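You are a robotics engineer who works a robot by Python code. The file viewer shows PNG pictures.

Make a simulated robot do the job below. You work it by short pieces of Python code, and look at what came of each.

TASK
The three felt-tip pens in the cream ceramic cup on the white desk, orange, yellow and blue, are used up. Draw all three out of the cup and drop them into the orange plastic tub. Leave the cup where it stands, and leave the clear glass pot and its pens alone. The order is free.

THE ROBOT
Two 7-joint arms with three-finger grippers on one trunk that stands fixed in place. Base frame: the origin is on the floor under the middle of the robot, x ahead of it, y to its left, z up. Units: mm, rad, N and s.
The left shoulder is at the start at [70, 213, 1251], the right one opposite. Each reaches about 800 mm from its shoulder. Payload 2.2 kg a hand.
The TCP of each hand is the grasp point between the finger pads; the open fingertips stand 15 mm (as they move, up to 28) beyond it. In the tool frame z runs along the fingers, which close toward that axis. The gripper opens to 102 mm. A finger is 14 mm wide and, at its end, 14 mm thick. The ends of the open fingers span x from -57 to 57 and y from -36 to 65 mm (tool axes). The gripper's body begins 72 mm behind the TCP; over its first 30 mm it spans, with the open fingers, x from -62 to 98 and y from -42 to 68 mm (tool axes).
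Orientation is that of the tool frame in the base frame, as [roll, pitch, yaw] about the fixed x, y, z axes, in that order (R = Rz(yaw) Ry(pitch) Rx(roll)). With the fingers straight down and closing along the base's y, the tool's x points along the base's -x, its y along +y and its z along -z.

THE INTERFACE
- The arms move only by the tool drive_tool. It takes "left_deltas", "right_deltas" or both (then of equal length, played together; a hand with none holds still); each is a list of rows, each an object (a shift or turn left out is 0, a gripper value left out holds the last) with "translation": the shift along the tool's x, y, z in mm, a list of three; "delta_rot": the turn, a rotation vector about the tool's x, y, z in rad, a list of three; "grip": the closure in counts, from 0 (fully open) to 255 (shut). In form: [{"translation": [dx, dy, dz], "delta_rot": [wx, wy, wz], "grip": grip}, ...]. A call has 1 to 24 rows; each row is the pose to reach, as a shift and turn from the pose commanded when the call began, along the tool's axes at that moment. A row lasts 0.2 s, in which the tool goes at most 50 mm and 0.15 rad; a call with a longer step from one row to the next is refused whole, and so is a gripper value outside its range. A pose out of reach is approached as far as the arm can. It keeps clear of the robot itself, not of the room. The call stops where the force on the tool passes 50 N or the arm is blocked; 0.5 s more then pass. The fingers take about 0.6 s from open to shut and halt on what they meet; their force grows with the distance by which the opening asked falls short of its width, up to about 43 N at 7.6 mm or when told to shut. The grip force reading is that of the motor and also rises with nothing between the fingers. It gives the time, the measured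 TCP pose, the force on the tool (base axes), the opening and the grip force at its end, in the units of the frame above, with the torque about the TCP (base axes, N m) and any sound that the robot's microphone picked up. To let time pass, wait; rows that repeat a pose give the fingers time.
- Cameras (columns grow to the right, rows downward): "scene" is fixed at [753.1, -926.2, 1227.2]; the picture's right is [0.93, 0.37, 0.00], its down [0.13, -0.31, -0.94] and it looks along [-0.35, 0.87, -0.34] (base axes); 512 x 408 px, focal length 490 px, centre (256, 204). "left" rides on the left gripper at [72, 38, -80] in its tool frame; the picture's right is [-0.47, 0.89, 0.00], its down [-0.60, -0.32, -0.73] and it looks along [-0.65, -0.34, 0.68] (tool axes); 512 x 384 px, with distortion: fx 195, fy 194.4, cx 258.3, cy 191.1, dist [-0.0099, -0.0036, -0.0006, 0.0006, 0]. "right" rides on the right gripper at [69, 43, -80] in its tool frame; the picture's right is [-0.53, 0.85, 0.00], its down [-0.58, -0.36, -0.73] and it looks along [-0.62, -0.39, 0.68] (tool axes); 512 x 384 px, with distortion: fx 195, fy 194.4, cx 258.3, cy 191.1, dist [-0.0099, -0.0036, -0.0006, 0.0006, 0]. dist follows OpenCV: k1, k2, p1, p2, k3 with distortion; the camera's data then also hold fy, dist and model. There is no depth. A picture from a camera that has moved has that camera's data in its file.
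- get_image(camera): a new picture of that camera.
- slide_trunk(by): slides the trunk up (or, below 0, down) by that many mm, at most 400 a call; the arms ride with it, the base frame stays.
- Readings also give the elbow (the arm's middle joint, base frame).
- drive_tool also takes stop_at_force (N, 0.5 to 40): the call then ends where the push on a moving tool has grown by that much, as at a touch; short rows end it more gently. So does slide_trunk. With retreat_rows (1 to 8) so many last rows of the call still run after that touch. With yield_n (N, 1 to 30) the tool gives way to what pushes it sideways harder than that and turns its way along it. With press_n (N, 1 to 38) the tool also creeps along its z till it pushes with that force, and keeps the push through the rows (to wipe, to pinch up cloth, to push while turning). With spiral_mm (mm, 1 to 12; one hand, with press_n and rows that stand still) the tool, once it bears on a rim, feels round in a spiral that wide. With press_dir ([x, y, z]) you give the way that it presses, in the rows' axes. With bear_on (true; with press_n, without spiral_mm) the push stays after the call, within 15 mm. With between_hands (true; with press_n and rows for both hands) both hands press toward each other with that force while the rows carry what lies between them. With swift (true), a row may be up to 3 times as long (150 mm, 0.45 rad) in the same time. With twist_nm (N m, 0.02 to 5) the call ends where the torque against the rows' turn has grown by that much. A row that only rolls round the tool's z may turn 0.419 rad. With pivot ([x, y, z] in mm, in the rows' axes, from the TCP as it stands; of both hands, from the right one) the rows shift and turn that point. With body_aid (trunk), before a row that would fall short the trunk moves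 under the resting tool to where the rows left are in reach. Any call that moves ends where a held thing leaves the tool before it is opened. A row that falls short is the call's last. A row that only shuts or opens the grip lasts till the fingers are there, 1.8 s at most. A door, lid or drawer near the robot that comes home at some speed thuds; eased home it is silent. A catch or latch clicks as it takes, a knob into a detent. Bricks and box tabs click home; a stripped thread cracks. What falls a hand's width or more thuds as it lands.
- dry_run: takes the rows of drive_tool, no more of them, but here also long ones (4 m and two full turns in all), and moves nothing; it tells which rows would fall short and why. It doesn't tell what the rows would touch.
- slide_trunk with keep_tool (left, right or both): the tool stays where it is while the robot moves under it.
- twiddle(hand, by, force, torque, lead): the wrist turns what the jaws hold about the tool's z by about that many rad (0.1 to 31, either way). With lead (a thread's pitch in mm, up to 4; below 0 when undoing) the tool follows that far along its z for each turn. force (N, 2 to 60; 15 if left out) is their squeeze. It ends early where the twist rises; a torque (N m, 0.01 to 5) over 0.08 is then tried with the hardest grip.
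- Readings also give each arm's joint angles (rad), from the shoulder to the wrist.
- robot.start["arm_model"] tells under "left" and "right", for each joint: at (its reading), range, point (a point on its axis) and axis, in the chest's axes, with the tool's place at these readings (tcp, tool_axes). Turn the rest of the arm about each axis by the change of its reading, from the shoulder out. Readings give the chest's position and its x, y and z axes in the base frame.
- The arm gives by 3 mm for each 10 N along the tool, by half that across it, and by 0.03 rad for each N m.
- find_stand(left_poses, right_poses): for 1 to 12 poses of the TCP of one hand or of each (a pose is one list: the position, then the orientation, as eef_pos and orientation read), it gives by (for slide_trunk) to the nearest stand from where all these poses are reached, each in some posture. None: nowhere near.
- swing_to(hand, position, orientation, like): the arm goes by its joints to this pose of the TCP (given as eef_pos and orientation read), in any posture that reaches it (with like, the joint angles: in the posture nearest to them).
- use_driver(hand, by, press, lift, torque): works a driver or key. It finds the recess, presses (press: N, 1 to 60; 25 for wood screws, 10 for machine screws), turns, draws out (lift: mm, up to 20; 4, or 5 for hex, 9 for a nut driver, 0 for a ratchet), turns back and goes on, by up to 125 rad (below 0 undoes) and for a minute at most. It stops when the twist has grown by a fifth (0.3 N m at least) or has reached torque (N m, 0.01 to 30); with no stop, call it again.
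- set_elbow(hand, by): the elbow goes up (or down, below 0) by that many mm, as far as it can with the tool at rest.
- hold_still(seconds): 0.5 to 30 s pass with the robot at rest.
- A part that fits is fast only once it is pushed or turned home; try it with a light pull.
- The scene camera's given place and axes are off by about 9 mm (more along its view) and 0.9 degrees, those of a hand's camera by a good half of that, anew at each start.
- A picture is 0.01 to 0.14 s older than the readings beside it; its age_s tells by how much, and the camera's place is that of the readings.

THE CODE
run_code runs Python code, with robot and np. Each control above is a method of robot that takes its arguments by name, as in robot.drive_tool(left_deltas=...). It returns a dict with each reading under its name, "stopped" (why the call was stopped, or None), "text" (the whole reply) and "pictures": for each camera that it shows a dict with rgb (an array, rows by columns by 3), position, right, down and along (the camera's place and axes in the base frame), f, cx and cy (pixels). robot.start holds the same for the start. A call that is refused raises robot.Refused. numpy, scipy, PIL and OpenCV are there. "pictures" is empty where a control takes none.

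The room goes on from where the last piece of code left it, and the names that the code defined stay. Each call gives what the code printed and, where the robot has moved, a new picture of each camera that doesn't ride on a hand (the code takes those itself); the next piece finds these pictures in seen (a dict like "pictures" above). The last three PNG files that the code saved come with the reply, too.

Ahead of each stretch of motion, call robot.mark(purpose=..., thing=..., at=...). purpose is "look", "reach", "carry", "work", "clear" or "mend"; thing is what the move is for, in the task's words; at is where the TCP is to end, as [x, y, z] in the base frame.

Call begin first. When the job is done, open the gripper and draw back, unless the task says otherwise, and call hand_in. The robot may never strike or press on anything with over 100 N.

Request:
begin()

```text
The code runs in /workdir/runs/start0.
time_s: 0.0
left_eef_pos: [435.9, -81.4, 1206.6]
left_orientation: [-3.141, 0.0, 3.141]
left_force: [-0.2, 0.7, -0.5]
left_ft_torque: [-0.01, 0.01, 0.01]
left_width: 99.8
left_grip_force: 0.1
left_joint angles: [2.0, -0.016, -1.567, 1.285, -1.155, 1.686, -1.817]
left_elbow: [344.7, 178.0, 1377.8]
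right_eef_pos: [307.8, -364.3, 1164.4]
right_orientation: [3.141, 0.002, 3.138]
right_force: [-0.2, -0.2, 0.8]
right_ft_torque: [-0.01, 0.02, 0.03]
right_width: 100.0
right_grip_force: 0.0
right_joint angles: [0.803, 1.511, -0.276, 2.222, -1.265, 2.011, -2.386]
right_elbow: [107.4, -514.0, 1251.7]
trunk travel left (down, up): [-788.0, 152.0]
chest position: [-0.8, -0.0, 1251.2]
chest axes: [[1.0, -0.0002, 0.0], [0.0002, 1.0, 0.0], [0.0, 0.0, 1.0]]
at 0 s; pictures: scene
```

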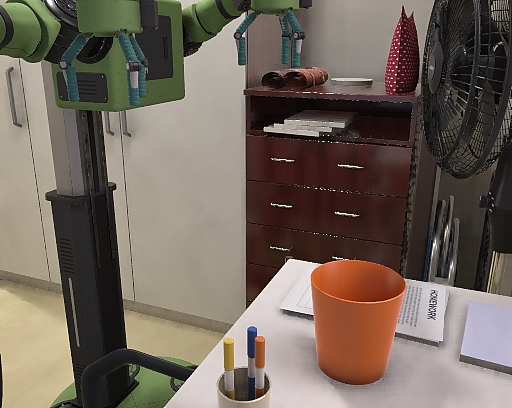

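```python
from PIL import Image
import json
print(robot.start.keys())
print(robot.start["arm_model"])
def save(p,name,scale=2):
    im=Image.fromarray(np.asarray(p['rgb']).astype(np.uint8))
    im=im.resize((im.width*scale,im.height*scale),Image.LANCZOS)
    im.save(name)
P0={}
for c in ['scene','left','right']:
    r=robot.get_image(camera=c)
    p=r['pictures'][c]
    P0[c]=p
    print(c,{k:v for k,v in p.items() if k!='rgb'})
    save(p,f'{c}0.png')
```

```text
dict_keys(['stopped', 'text', 'time_s', 'left_eef_pos', 'left_orientation', 'left_force', 'left_ft_torque', 'left_width', 'left_grip_force', 'left_joint angles', 'left_elbow', 'right_eef_pos', 'right_orientation', 'right_force', 'right_ft_torque', 'right_width', 'right_grip_force', 'right_joint angles', 'right_elbow', 'trunk travel left (down, up)', 'chest position', 'chest axes', 'pictures', 'arm_model'])
{'left': {'at': [2.00085, -0.01501, -1.56765, 1.28491, -1.15523, 1.68529, -1.81671], 'range': [[-1.15192, 2.96706], [-0.40143, 2.56563], [-2.56563, 2.56563], [0.03491, 2.51327], [-2.86234, 2.86234], [-2.00713, 2.00713], [-3.00197, 3.00197]], 'point': [[70.0, 146.2, 0.0], [70.0, 213.3, 0.0], [152.2, 211.9, 37.7], [343.7, 180.0, 125.6], [390.4, 101.9, 147.3], [436.2, -80.5, 169.0], [436.2, -80.5, 114.0]], 'axis': [[0.0, -1.0, 0.0], [-0.417, 0.0, 0.9089], [-0.9088, 0.015, -0.4169], [0.4169, -0.0031, -0.9089], [-0.242, 0.9635, -0.1143], [0.9699, 0.2436, -0.0001], [0.0001, 0.0, 1.0]], 'slides': [False, False, False, False, False, False, False], 'tcp': [436.2, -80.5, -44.5], 'tool_axes': [[-1.0, -0.0001, 0.0001], [-0.0001, 1.0, 0.0], [-0.0001, 0.0, -1.0]]}, 'right': {'at': [0.8032, 1.51093, -0.27541, 2.22268, -1.26467, 2.00992, -2.38621], 'range': [[-1.15192, 2.96706], [-0.40143, 2.56563], [-2.56563, 2.56563], [0.03491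, 2.51327], [-2.86234, 2.86234], [-2.00713, 2.00713], [-3.00197, 3.00197]], 'point': [[70.0, -146.2, 0.0], [70.0, -213.3, 0.0], [73.9, -303.6, -3.8], [107.8, -513.9, 2.0], [182.7, -481.3, 47.7], [307.7, -364.2, 128.4], [307.7, -364.2, 73.4]], 'axis': [[0.0, -1.0, 0.0], [-0.6944, 0.0, -0.7196], [0.043, -0.9982, -0.0415], [-0.5024, -0.0575, 0.8627], [0.6604, 0.6185, 0.4259], [-0.6835, 0.7299, -0.0001], [0.0006, 0.0005, -1.0]], 'slides': [False, False, False, False, False, False, False], 'tcp': [307.8, -364.1, -85.1], 'tool_axes': [[-1.0, 0.0029, -0.0006], [0.0029, 1.0, 0.0005], [0.0006, 0.0005, -1.0]]}}
scene {'position': array([ 753.1, -926.2, 1227.2]), 'right': array([0.9284, 0.3715, 0.    ]), 'down': array([ 0.1252, -0.3129, -0.9415]), 'along': array([-0.3498,  0.8741, -0.337 ]), 'f': 490.1, 'cx': 256.0, 'cy': 204.0, 'age_s': 0.105}
left {'position': array([ 366.1,  -42.9, 1286.2]), 'right': array([0.4651, 0.8853, 0.0011]), 'down': array([ 0.6036, -0.3179,  0.7312]), 'along': array([ 0.6476, -0.3394, -0.6822]), 'f': 195.0, 'cx': 258.3, 'cy': 191.1, 'fy': 194.4, 'dist': array([-0.0099, -0.0036, -0.0006,  0.0006,  0.    ]), 'model': 'radial', 'age_s': 0.016}
right {'position': array([ 239.9, -320.5, 1245.3]), 'right': array([0.537 , 0.8436, 0.0019]), 'down': array([ 0.5745, -0.3673,  0.7314]), 'along': array([ 0.6178, -0.3916, -0.6819]), 'f': 195.0, 'cx': 258.3, 'cy': 191.1, 'fy': 194.4, 'dist': array([-0.0099, -0.0036, -0.0006,  0.0006,  0.    ]), 'model': 'radial', 'age_s': 0.027}
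at 0 s; pictures: scene0.png, left0.png, right0.png
```

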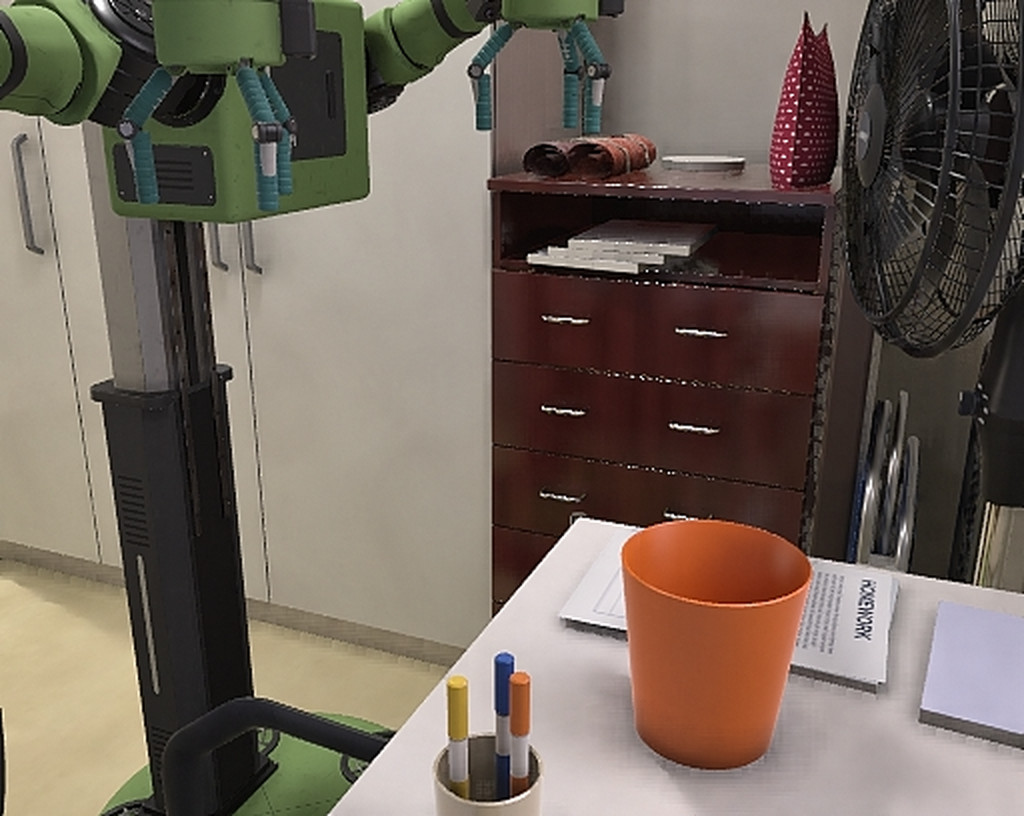

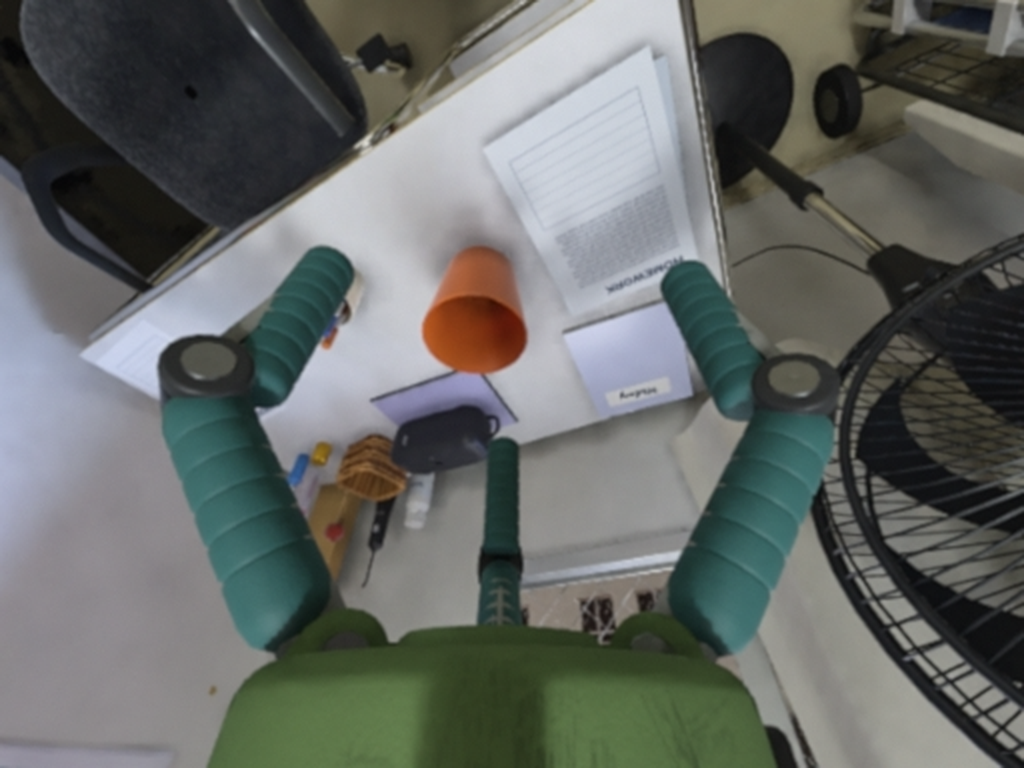

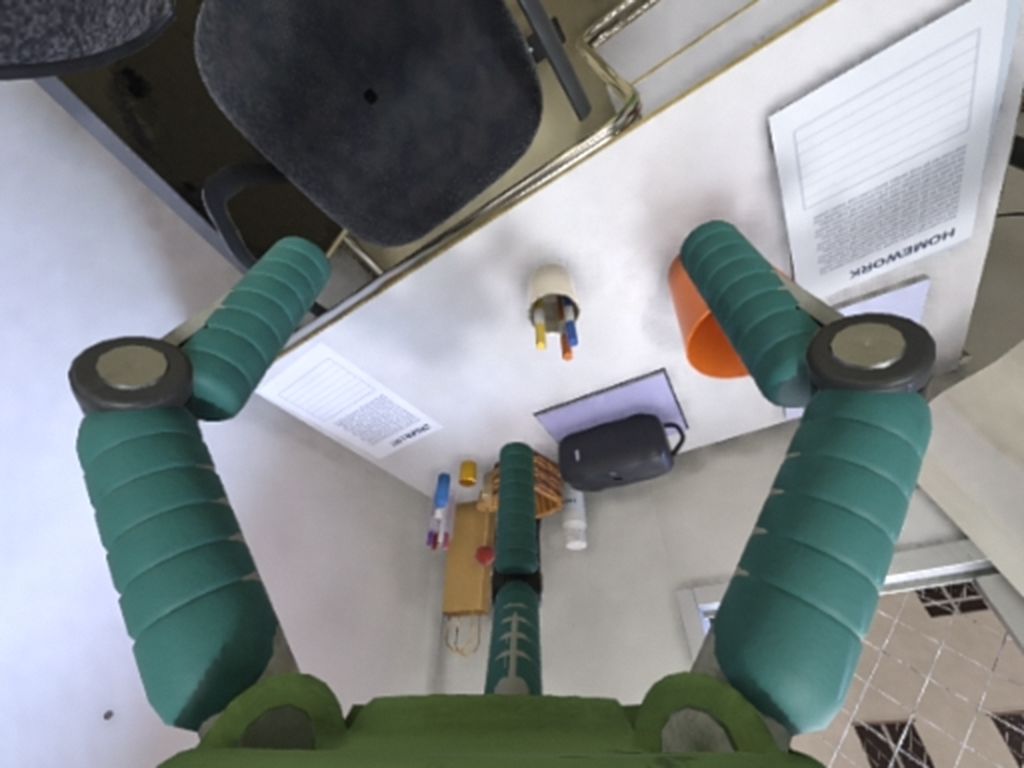

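```python
import cv2
from PIL import ImageDraw
def crop(p,box,name,s=8,step=10):
    im=Image.fromarray(np.asarray(p['rgb']).astype(np.uint8)).crop(box)
    im=im.resize((im.width*s,im.height*s),Image.BICUBIC)
    d=ImageDraw.Draw(im)
    for u in range((box[0]//step+1)*step,box[2],step):
        x=(u-box[0]+0.5)*s; d.line([(x,0),(x,8)],fill=(0,255,0)); d.text((x+2,8),str(u),fill=(0,160,0))
    for v in range((box[1]//step+1)*step,box[3],step):
        y=(v-box[1]+0.5)*s; d.line([(0,y),(8,y)],fill=(0,255,0)); d.text((10,y-5),str(v),fill=(0,160,0))
    im.save(name)
crop(P0['scene'],(195,310,300,408),'a.png',9)
crop(P0['right'],(245,120,310,190),'b.png',14)
crop(P0['left'],(145,110,275,200),'c.png',8)
```

```text
at 0 s; pictures: a.png, b.png, c.png
```

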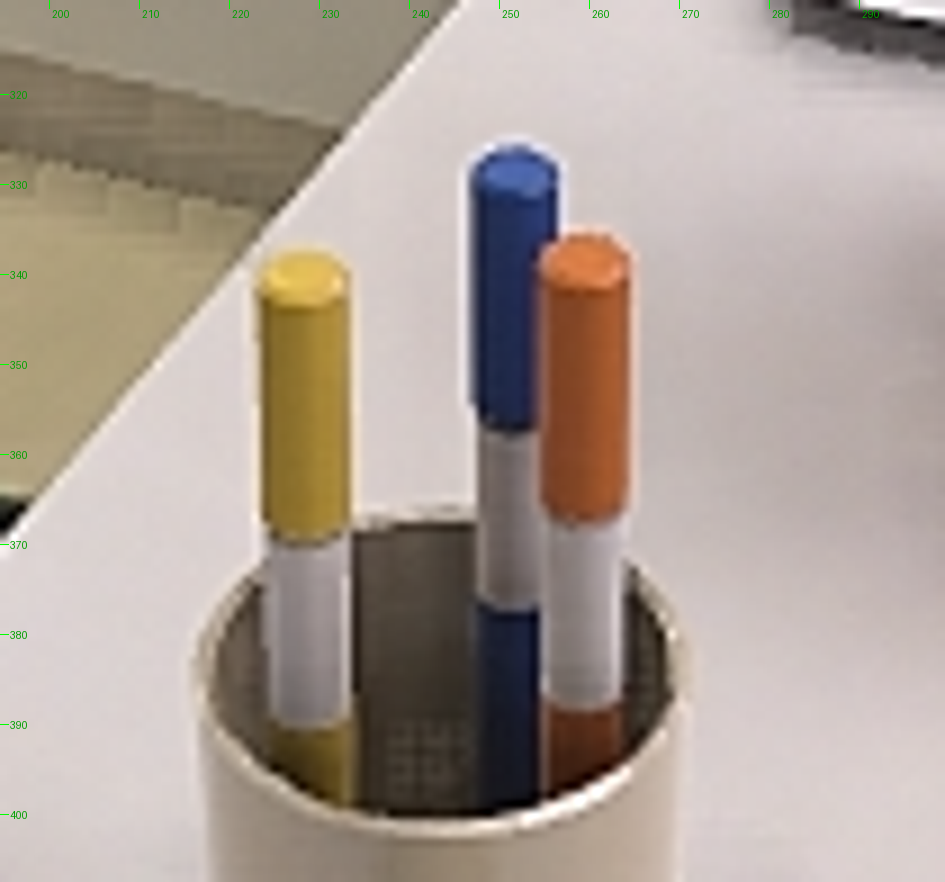

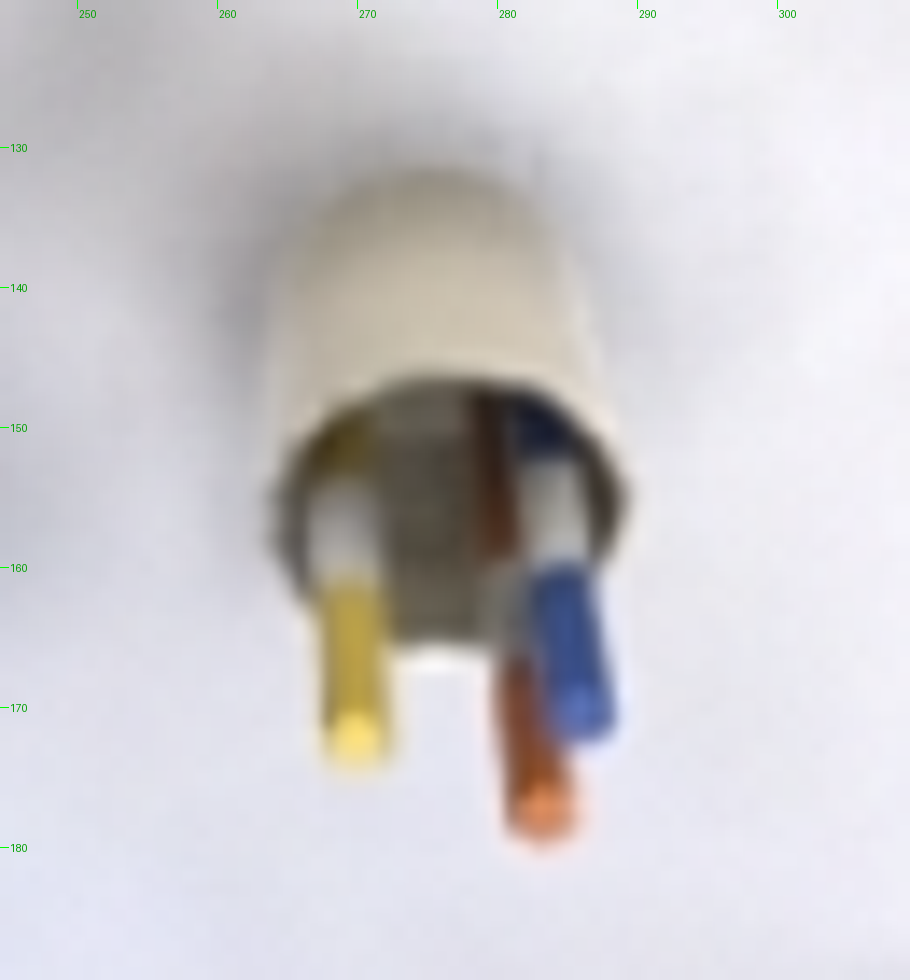

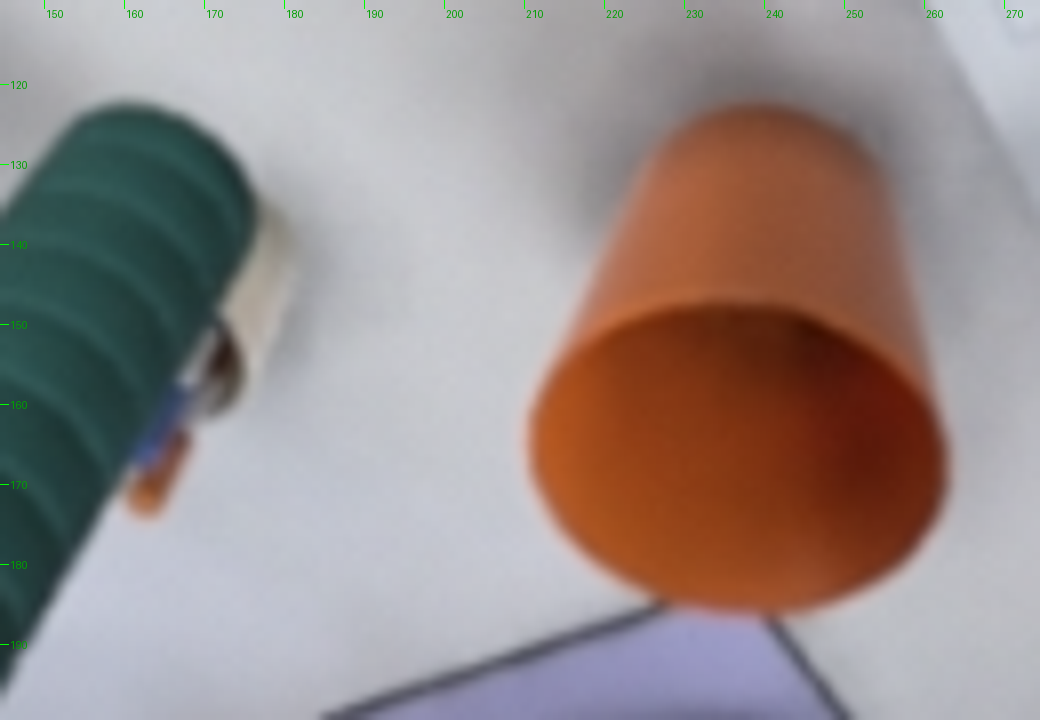

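```python
from scipy.spatial.transform import Rotation as Rot
from scipy.optimize import least_squares
np.set_printoptions(precision=2,suppress=True)
def ray(p,u,v):
    K=np.array([[p['f'],0,p['cx']],[0,p.get('fy',p['f']),p['cy']],[0,0,1.]])
    d=np.array(p.get('dist',np.zeros(5)),float)
    x,y=cv2.undistortPoints(np.array([[[u,v]]],float),K,d)[0,0]
    w=np.array(p['right'])*x+np.array(p['down'])*y+np.array(p['along'])
    return np.array(p['position'],float),w/np.linalg.norm(w)
def proj(p,X):
    X=np.atleast_2d(np.array(X,float))-np.array(p['position'])
    C=np.stack([X@p['right'],X@p['down'],X@p['along']],1)
    K=np.array([[p['f'],0,p['cx']],[0,p.get('fy',p['f']),p['cy']],[0,0,1.]])
    d=np.array(p.get('dist',np.zeros(5)),float)
    return cv2.projectPoints(C,np.zeros(3),np.zeros(3),K,d)[0][:,0]
def tri(obs):
    A=np.zeros((3,3));b=np.zeros(3);R=[]
    for p,u,v in obs:
        o,w=ray(p,u,v);M=np.eye(3)-np.outer(w,w);A+=M;b+=M@o;R.append((o,M))
    X=np.linalg.solve(A,b)
    return X,[round(float(np.linalg.norm(M@(X-o))),1) for o,M in R]
def atz(p,u,v,z):
    o,w=ray(p,u,v);return o+w*(z-o[2])/w[2]
S,L,R=P0['scene'],P0['left'],P0['right']
print('yellow',tri([(S,228.2,340.3),(R,269.9,172.1)]))
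print('blue',tri([(S,251.7,328.6),(R,286.2,170.5)]))
print('orange',tri([(S,259.5,338.5),(R,283.2,177.3)]))
print('orange',tri([(S,259.5,338.5),(R,283.2,177.3),(L,162.6,171.6)]))
print('orange',tri([(R,283.2,177.3),(L,162.6,171.6)]))
print('orange',tri([(S,259.5,338.5),(L,162.6,171.6)]))
print('cup rim',tri([(S,243.5,384),(R,276.2,155.8)]))
print('tub rim',tri([(S,358,280.5),(L,236.6,166.3)]))
print('paper corner',tri([(S,280,307.5),(L,242,74.5),(R,384.5,58.5)]))
print('paper corner2',tri([(S,442,341),(L,287,158)]))
print('book corner',tri([(S,460,354.5),(L,282,167.5)]))
```

```text
yellow (array([ 534.66, -471.86,  871.71]), [0.4, 0.4])
blue (array([ 551.76, -435.47,  870.56]), [1.0, 1.0])
orange (array([ 568.65, -452.33,  871.  ]), [0.6, 0.6])
orange (array([ 566.5 , -452.01,  870.58]), [1.5, 2.4, 3.4])
orange (array([ 562.55, -449.02,  875.56]), [2.3, 2.3])
orange (array([ 565.49, -451.91,  869.38]), [2.3, 2.3])
cup rim (array([ 547.93, -456.12,  799.23]), [0.2, 0.2])
tub rim (array([ 649.26, -257.29,  867.08]), [2.5, 2.5])
paper corner (array([ 489.92, -147.93,  726.6 ]), [4.0, 6.1, 7.6])
paper corner2 (array([ 786.9 , -150.86,  727.87]), [3.1, 3.1])
book corner (array([ 815.81, -182.73,  731.  ]), [3.8, 3.8])
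at 0 s; pictures: none, as the robot has not moved
```

```python
from scipy.spatial.transform import Slerp
from scipy.interpolate import PchipInterpolator
Rdown=Rot.from_matrix(np.diag([-1.,1,-1]))
def ori(yaw=0,tilt=0,tdir=0):
    # yaw about base z (deg); tilt: fingers lean toward base direction tdir (deg)
    a=np.radians(tdir); ax=np.array([np.sin(a),-np.cos(a),0])
    return Rot.from_rotvec(ax*np.radians(tilt))*Rot.from_euler('z',yaw,degrees=True)*Rdown
print(ori(0,15,0).as_matrix()[:,2])
cmd={'p':np.array(robot.start['right_eef_pos'],float),'R':Rot.from_euler('xyz',robot.start['right_orientation'])}
def rows_for(poses):
    out=[]
    for p,Rr,g in poses:
        r={'translation':[float(x) for x in cmd['R'].inv().apply(np.array(p,float)-cmd['p'])],
           'delta_rot':[float(x) for x in (cmd['R'].inv()*Rr).as_rotvec()]}
        if g is not None: r['grip']=int(round(g))
        out.append(r)
    return out
Y=np.array([534.7,-471.9,871.]);B=np.array([551.8,-435.5,871.]);O=np.array([568.6,-452.3,871.])
def P(a,z): return np.array([a[0],a[1],z])
T=np.array([649,-257,867.])
test=[(P(Y,925),ori(17),None),(P(Y,856),ori(17),None),(P(Y,1030),ori(17),None),([620,-260,1030],ori(17,12,-5),None),([630,-258,900],ori(17,12,-5),None),([620,-262,940],ori(10,12,-5),None),
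(P(O,925),ori(-15),None),(P(O,856),ori(-15),None),(P(O,1030),ori(-15),None),([620,-260,1030],ori(0,12,-5),None),([630,-258,900],ori(0,12,-5),None),
(P(B,925),ori(0),None),(P(B,856),ori(0),None),(P(B,1030),ori(0),None)]
print(robot.dry_run(right_deltas=rows_for(test))['text'])
print(robot.find_stand(right_poses=[list(map(float,p))+list(map(float,r.as_euler('xyz'))) for p,r,g in test[:12]])['text'])
crop(S,(295,245,420,395),'a.png',6)
```

```text
[ 0.26  0.   -0.97]
right hand would fall short: row 1, 2, 3, 4, 8, 12, 13, 14 (row 1: joint 7 at its end (1 is at the shoulder); short by 121.0 mm and 0.105 rad; another posture of the arm reaches the last pose; with body_aid the robot looks for a place from which the rows are in reach)
by: None
at 0 s; pictures: scene, a.png
```

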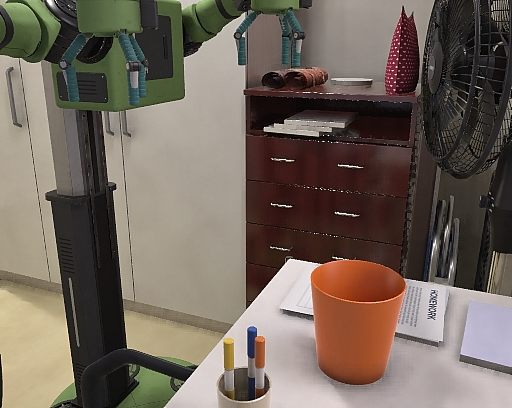

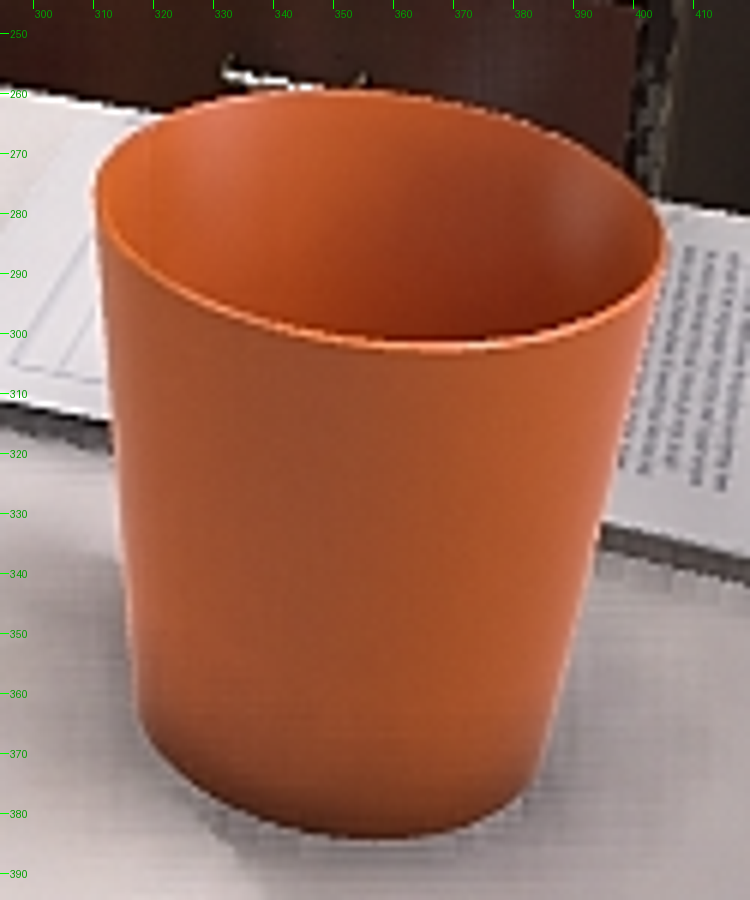

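```python
AM=robot.start['arm_model']['right']
def fk(q,chest=np.array([-0.8,0,1251.2]),M=AM):
    Rr=np.eye(3);t=np.zeros(3);pts=[]
    for i in range(7):
        a=np.array(M['axis'][i]);a=a/np.linalg.norm(a);pt=np.array(M['point'][i])
        pts.append(Rr@pt+t+chest)
        Ri=Rot.from_rotvec(a*(q[i]-M['at'][i])).as_matrix()
        t=t+Rr@(pt-Ri@pt);Rr=Rr@Ri
    return Rr@np.array(M['tcp'])+t+chest,Rr@np.array(M['tool_axes']).T,pts
rg=np.array(AM['range'])
def ik(p,Rr,q0,dz=0):
    ch=np.array([-0.8,0,1251.2+dz])
    def f(q):
        a,b,_=fk(q,ch)
        return np.r_[a-p,300*Rot.from_matrix(b@Rr.as_matrix().T).as_rotvec(),1.0*(q-q0)]
    s=least_squares(f,np.clip(q0,rg[:,0]+1e-3,rg[:,1]-1e-3),bounds=(rg[:,0],rg[:,1]))
    return s.x,np.linalg.norm(s.fun[:6]),fk(s.x,ch)[2][3]
q0=np.array(robot.start['right_joint angles'])
for dz in (0,-100):
  for yaw in (17,-103,137):
    q=q0.copy()
    for s in np.linspace(0,1,10):
        q,e,el=ik(cmd['p']*(1-s)+P(Y,925)*s,ori(yaw*s),q,dz)
    print(dz,yaw,q,round(e,1),el)
    for p,r in [(P(Y,856),ori(yaw)),(P(O,856),ori(yaw-32)),(P(O,1030),ori(yaw-32)),(np.array([620,-260,1030]),ori(yaw,12,-5)),(np.array([630,-258,900]),ori(yaw,12,-5))]:
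        q,e,el=ik(p,r,q,dz);print('    ',p,q,round(e,1),el)
def pose6(p,r): return list(map(float,p))+list(map(float,r.as_euler('xyz')))
for yaw in (17,-103,137):
    for p,r in [(P(Y,856),ori(yaw)),(P(Y,1030),ori(yaw)),(P(O,856),ori(yaw-32)),(P(O,1030),ori(yaw-32)),(np.array([620,-260,1030]),ori(yaw,12,-5)),(np.array([630,-258,900]),ori(yaw,12,-5))]:
        print(yaw,p,robot.find_stand(right_poses=[pose6(p,r)])['text'])
```

```text
0 17 [ 1.65  1.04 -2.09  1.36 -1.57  1.1  -3.  ] 62.0 [ 245.22 -459.9  1250.07]
     [ 534.7 -471.9  856. ] [ 1.51  0.96 -2.14  1.26 -1.57  0.93 -3.  ] 63.9 [ 260.3  -446.75 1223.28]
     [ 568.6 -452.3  856. ] [ 1.21  0.69 -1.53  0.57 -1.56  1.22 -3.  ] 8.5 [ 304.32 -383.09 1163.52]
     [ 568.6 -452.3 1030. ] [ 1.54  0.85 -1.52  0.83 -1.6   1.57 -2.89] 0.0 [ 290.61 -420.02 1244.67]
     [ 620 -260 1030] [ 1.53  0.67 -1.53  1.22 -1.73  1.4  -2.88] 0.0 [ 323.61 -377.51 1240.84]
     [ 630 -258  900] [ 1.31  0.55 -1.58  0.99 -1.8   1.15 -2.94] 0.0 [ 331.57 -347.07 1180.02]
0 -103 [ 0.93  0.81 -0.64  0.93 -2.17  1.63 -1.45] 0.0 [ 259.77 -419.51 1137.37]
     [ 534.7 -471.9  856. ] [ 0.89  0.72 -0.66  0.73 -2.2   1.45 -1.53] 0.0 [ 269.17 -398.18 1118.44]
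     [ 568.6 -452.3  856. ] [ 1.12  0.5  -0.69  0.26 -2.28  1.34 -1.13] 0.1 [ 324.47 -342.68 1151.74]
     [ 568.6 -452.3 1030. ] [ 1.21  0.72 -0.66  0.83 -2.24  1.84 -0.9 ] 0.0 [ 299.37 -399.87 1187.91]
     [ 620 -260 1030] [ 1.14  0.52 -0.76  1.22 -2.26  1.75 -0.94] 0.0 [ 324.18 -346.06 1155.53]
     [ 630 -258  900] [ 0.98  0.44 -0.82  0.99 -2.34  1.44 -1.01] 0.0 [ 314.56 -323.15 1111.47]
0 137 [ 1.13  0.67 -2.57  0.03 -2.86 -1.28 -3.  ] 195.4 [ 281.39 -387.93 1123.61]
     [ 534.7 -471.9  856. ] [ 1.02  0.62 -2.57  0.03 -2.86 -1.14 -3.  ] 174.7 [ 274.07 -375.92 1098.3 ]
     [ 568.6 -452.3  856. ] [ 1.03  0.61 -2.57  0.03 -2.86 -1.07 -2.76] 152.2 [ 276.85 -372.34 1098.29]
     [ 568.6 -452.3 1030. ] [ 1.28  0.71 -2.57  0.03 -2.86 -1.37 -2.7 ] 215.9 [ 291.77 -397.79 1160.51]
     [ 620 -260 1030] [ 1.35  0.37 -2.57  0.03 -2.86 -1.23 -3.  ] 222.2 [ 343.74 -308.01 1164.85]
     [ 630 -258  900] [ 1.14  0.3  -2.57  0.03 -2.86 -0.96 -3.  ] 181.2 [ 325.78 -287.73 1108.28]
-100 17 [-1.15  2.08  0.89  1.45 -1.46  1.26 -3.  ] 65.6 [ 229.   -465.49 1202.72]
     [ 534.7 -471.9  856. ] [-1.15  2.17  0.62  1.44 -1.38  0.98 -3.  ] 65.6 [ 246.61 -453.01 1204.64]
     [ 568.6 -452.3  856. ] [-1.15  2.51  0.22  1.09 -0.59  0.89 -3.  ] 28.9 [ 306.14 -386.67 1225.99]
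     [ 568.6 -452.3 1030. ] [-1.11  2.43  0.77  0.74 -0.98  1.52 -3.  ] 0.1 [ 294.7  -394.58 1241.09]
     [ 620 -260 1030] [-1.12  2.57  1.02  1.17 -1.22  1.29 -2.96] 0.0 [ 315.17 -356.99 1254.36]
     [ 630 -258  900] [-1.15  2.57  0.69  1.35 -1.18  0.85 -2.88] 31.3 [ 318.41 -362.16 1237.96]
-100 -103 [-1.06  2.39  0.33  1.03 -0.73  1.13 -1.5 ] 0.0 [ 280.44 -411.96 1238.98]
     [ 534.7 -471.9  856. ] [-1.15  2.56  0.    1.06 -0.3   0.88 -1.7 ] 7.9 [ 310.69 -379.71 1227.25]
     [ 568.6 -452.3  856. ] [-1.15  2.57  0.1   1.06 -0.41  0.88 -1.03] 26.3 [ 313.37 -375.11 1228.61]
     [ 568.6 -452.3 1030. ] [-1.01  2.57  0.29  0.74 -0.56  1.41 -1.03] 0.0 [ 301.77 -370.58 1265.07]
     [ 620 -260 1030] [-1.12  2.57  1.02  1.17 -1.22  1.29 -0.86] 0.0 [ 315.15 -356.99 1254.42]
     [ 630 -258  900] [-1.15  2.57  0.69  1.35 -1.18  0.85 -0.78] 31.3 [ 318.41 -362.16 1237.96]
-100 137 [-1.15  2.57 -0.3   0.78 -2.86 -1.2  -3.  ] 82.5 [ 307.18 -384.76 1227.11]
     [ 534.7 -471.9  856. ] [-1.15  2.57 -0.26  1.04 -2.86 -0.9  -3.  ] 85.6 [ 307.89 -383.78 1227.06]
     [ 568.6 -452.3  856. ] [-1.15  2.57 -0.21  1.08 -2.86 -0.81 -2.63] 81.4 [ 308.68 -382.67 1227.06]
     [ 568.6 -452.3 1030. ] [-1.15  2.57 -0.31  0.39 -2.86 -1.58 -2.48] 88.7 [ 307.01 -384.98 1227.13]
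     [ 620 -260 1030] [-0.69  2.57  0.02  1.62 -2.86 -0.43 -3.  ] 171.3 [ 253.4  -377.04 1327.42]
     [ 630 -258  900] [-0.98  2.57  0.13  1.59 -2.86 -0.22 -3.  ] 150.3 [ 296.91 -374.45 1269.39]
17 [ 534.7 -471.9  856. ] by: -200.0
17 [ 534.7 -471.9 1030. ] by: 0.0
17 [ 568.6 -452.3  856. ] by: -200.0
17 [ 568.6 -452.3 1030. ] by: 0.0
17 [ 620 -260 1030] by: 0.0
17 [ 630 -258  900] by: -100.0
-103 [ 534.7 -471.9  856. ] by: -200.0
-103 [ 534.7 -471.9 1030. ] by: 0.0
-103 [ 568.6 -452.3  856. ] by: -200.0
-103 [ 568.6 -452.3 1030. ] by: 0.0
-103 [ 620 -260 1030] by: 0.0
-103 [ 630 -258  900] by: -100.0
137 [ 534.7 -471.9  856. ] by: -200.0
137 [ 534.7 -471.9 1030. ] by: 0.0
137 [ 568.6 -452.3  856. ] by: -200.0
137 [ 568.6 -452.3 1030. ] by: 0.0
137 [ 620 -260 1030] by: 0.0
137 [ 630 -258  900] by: -100.0
at 0 s; pictures: scene
```

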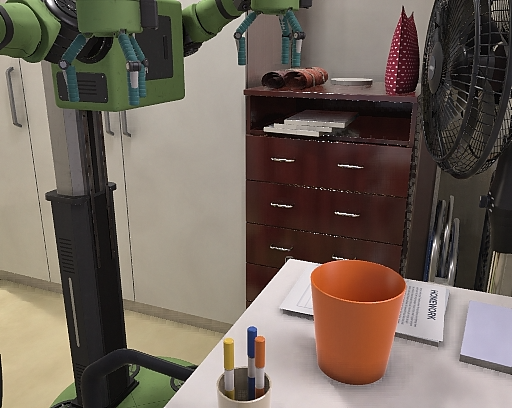

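```python
def sync(r):
    cmd['p']=np.array(r['right_eef_pos'],float);cmd['R']=Rot.from_euler('xyz',r['right_orientation'])
def show(r):
    for k in ['stopped','time_s','right_eef_pos','right_orientation','right_force','right_ft_torque','right_width','right_grip_force','right_joint angles','right_elbow','chest position']:
        print(k,r.get(k))
    for l in r['text'].splitlines():
        if 'sound' in l.lower() or 'heard' in l.lower(): print(l)
def path(way,n,g0=None,ease=True):
    # way: list of (p,R,g); smooth curve from the commanded pose through the way points, n rows
    ps=np.array([cmd['p']]+[np.array(w[0],float) for w in way]);Rs=Rot.concatenate([cmd['R']]+[w[1] for w in way])
    s=np.r_[0,np.cumsum(np.linalg.norm(np.diff(ps,axis=0),axis=1)+1e-3)];s/=s[-1]
    f=PchipInterpolator(s,ps);sl=Slerp(s,Rs)
    t=(np.arange(n)+0.5)/n
    v=np.minimum(1,np.minimum(t,1-t)/0.2+0.15) if ease else np.ones(n)
    u=np.clip(np.cumsum(v)/v.sum(),0,1)
    gs=None if g0 is None else [g0]+[w[2] for w in way]
    return [(f(x),sl(x),None if gs is None else float(np.interp(x,s,gs))) for x in u]
def go(poses,check=True,**kw):
    rows=rows_for(poses)
    if check:
        t=robot.dry_run(right_deltas=rows)['text'];print('dry:',t)
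        if 'would fall short' in t: return None
    r=robot.drive_tool(right_deltas=rows,**kw)
    if r['stopped']: sync(r)
    else: cmd['p']=np.array(poses[-1][0],float);cmd['R']=poses[-1][1]
    show(r);return r
robot.mark(purpose='reach',thing='yellow felt-tip pen',at=[535,-472,925])
r=robot.slide_trunk(by=-110);show(r);sync(r)
ps=path([([500,-456,985],ori(-85),130),(P(Y,925),ori(-100),155)],16,g0=0)
r=go(ps)
R1=robot.get_image(camera='right')['pictures']['right'];save(R1,'r1.png')
S1=robot.get_image(camera='scene')['pictures']['scene'];crop(S1,(170,240,310,408),'s1.png',6)
```

```text
stopped None
time_s 2.0
right_eef_pos [307.7, -363.6, 1055.4]
right_orientation [3.14, 0.003, 3.138]
right_force [-0.3, -0.3, 0.1]
right_ft_torque [-0.03, -0.02, -0.02]
right_width 100.0
right_grip_force 0.1
right_joint angles [0.805, 1.511, -0.276, 2.222, -1.264, 2.009, -2.386]
right_elbow [110.3, -512.4, 1144.8]
chest position [-0.8, 0.0, 1139.8]
dry: every row is in reach
stopped None
time_s 5.7
right_eef_pos [534.4, -473.0, 925.1]
right_orientation [-3.141, -0.003, 1.399]
right_force [0.8, 0.0, 0.7]
right_ft_torque [0.02, -0.03, -0.01]
right_width 38.8
right_grip_force 0.1
right_joint angles [1.3, 0.965, -1.066, 1.031, -1.843, 1.73, -1.393]
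right_elbow [261.2, -445.0, 1104.9]
chest position [-0.4, -0.2, 1139.5]
at 6 s; pictures: scene, r1.png, s1.png
```

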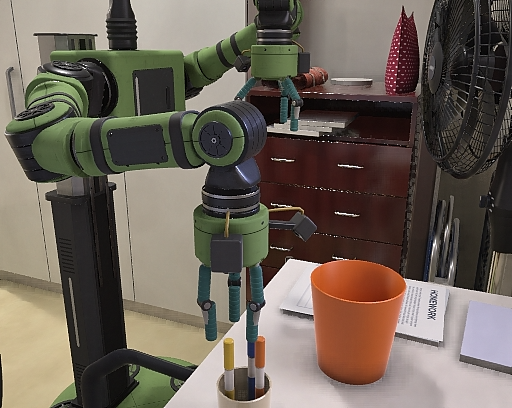

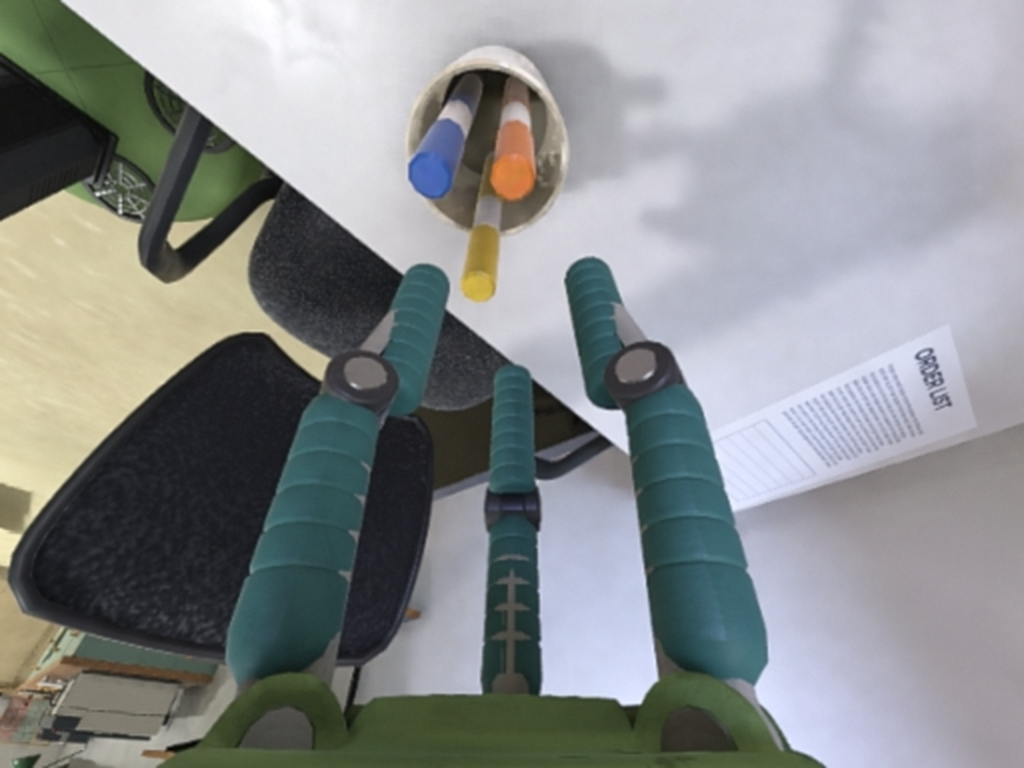

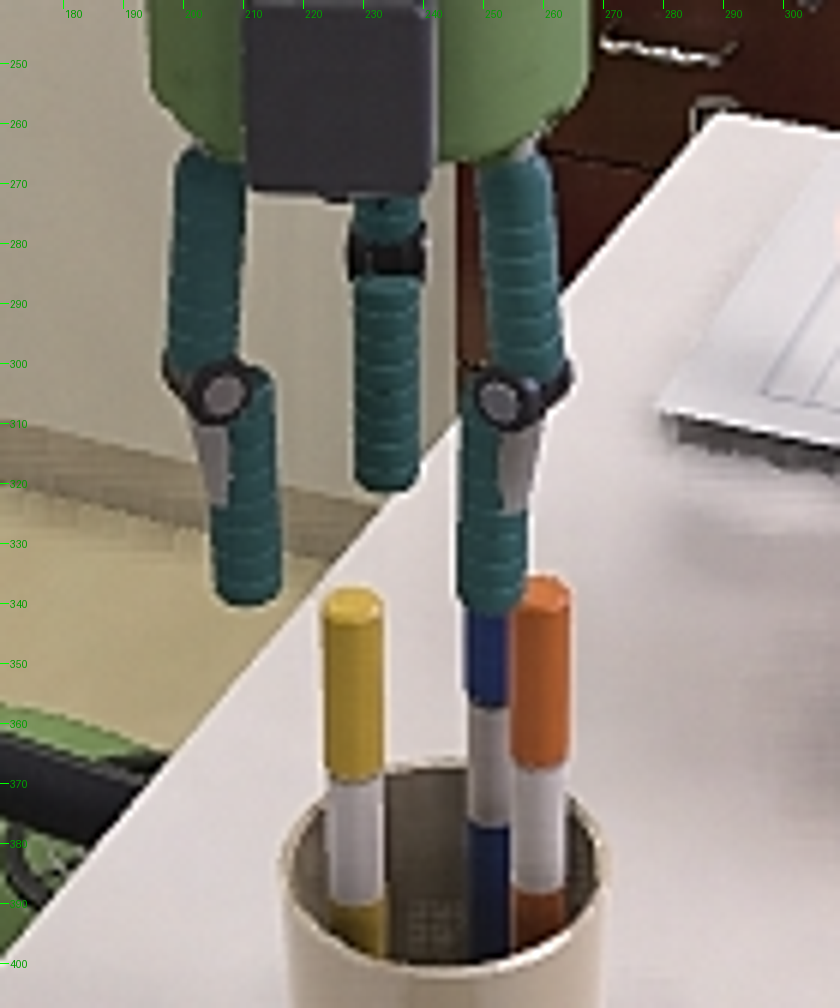

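```python
r1=r
crop(R1,(190,10,320,200),'a.png',6)
print({k:v for k,v in R1.items() if k!='rgb'})
for n,s,r0,r1p in [('y',(228.2,340.3),(269.9,172.1),(238.7,142.6)),('b',(251.7,328.6),(286.2,170.5),(214.5,87.3)),('o',(259.5,338.5),(283.2,177.3),(255.9,88.3))]:
    print(n,tri([(S,*s),(R1,*r1p)]),tri([(R,*r0),(R1,*r1p)]),tri([(S,*s),(R,*r0),(R1,*r1p)]))
Rt=Rot.from_euler('xyz',r1['right_orientation']);pt=np.array(r1['right_eef_pos'])
for a in (90,210,330):
    X=pt+Rt.apply([26.4*np.cos(np.radians(a)),26.4*np.sin(np.radians(a)),27])
    print(a,X,proj(S,X),proj(R1,X))
print(proj(R1,pt+Rt.apply([0,0,54])),proj(S,pt+Rt.apply([0,0,54])))
```

```text
{'position': array([ 590.9, -413.2, 1004.7]), 'right': array([ 0.74, -0.67, -0.  ]), 'down': array([-0.46, -0.51,  0.73]), 'along': array([-0.49, -0.54, -0.68]), 'f': 195.0, 'cx': 258.3, 'cy': 191.1, 'fy': 194.4, 'dist': array([-0.01, -0.  , -0.  ,  0.  ,  0.  ]), 'model': 'radial', 'age_s': 0.015}
y (array([ 526.9 , -465.75,  869.79]), [5.8, 5.8]) (array([ 525.92, -465.3 ,  881.39]), [2.6, 2.6]) (array([ 529.35, -468.06,  873.81]), [6.0, 3.5, 7.0])
b (array([ 542.61, -427.54,  865.46]), [5.1, 5.1]) (array([ 543.06, -428.94,  882.22]), [2.5, 2.5]) (array([ 546.45, -431.39,  872.6 ]), [6.0, 4.2, 7.3])
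o (array([ 561.55, -446.15,  866.41]), [4.1, 4.1]) (array([ 560.5 , -446.11,  880.63]), [2.4, 2.4]) (array([ 564.1 , -448.82,  871.82]), [4.5, 4.0, 6.1])
90 [ 560.41 -477.43  898.08] [[245.54 328.82]] [[291.42 141.46]]
210 [ 517.48 -493.19  898.04] [[206.39 328.2 ]] [[257.69 186.34]]
330 [ 525.3  -448.13  898.18] [[228.7  310.06]] [[219.18 143.89]]
[[256.4  137.82]] [[227.38 341.27]]
at 6 s; pictures: a.png
```

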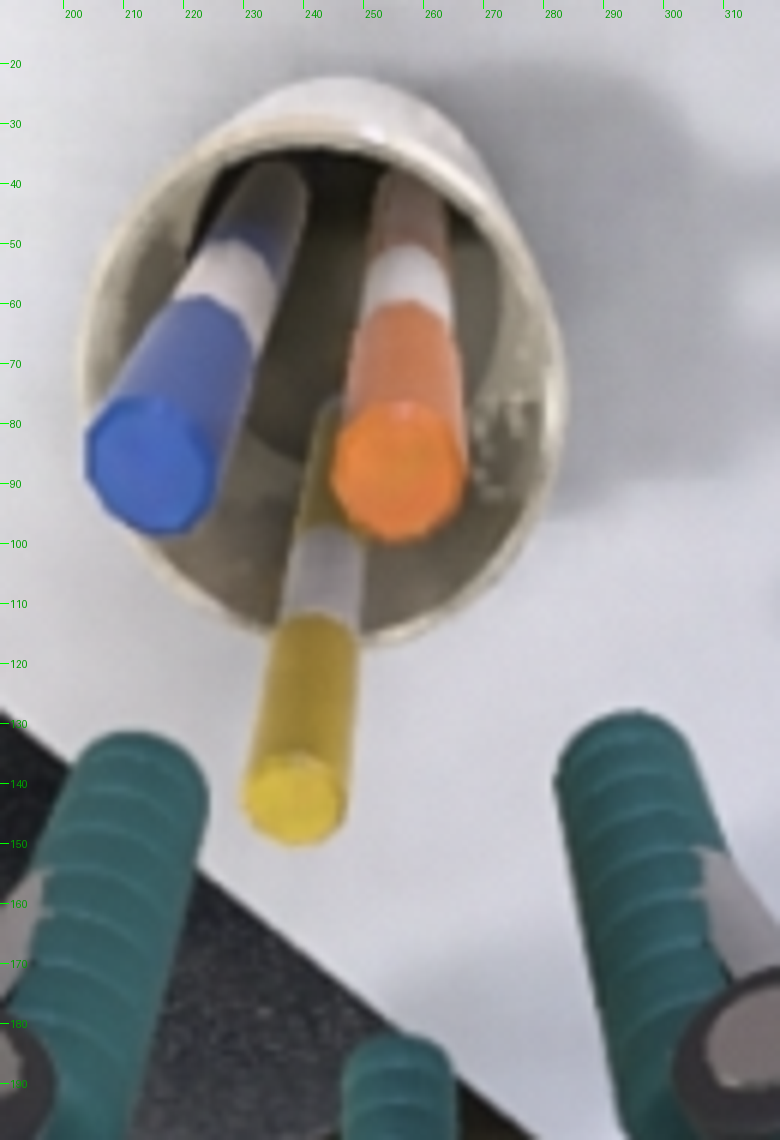

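```python
crop(S,(55,55,160,115),'a.png',9)
crop(S,(225,20,315,80),'b.png',10)
crop(R,(110,95,410,245),'c.png',4,20)
```

```text
at 6 s; pictures: a.png, b.png, c.png
```

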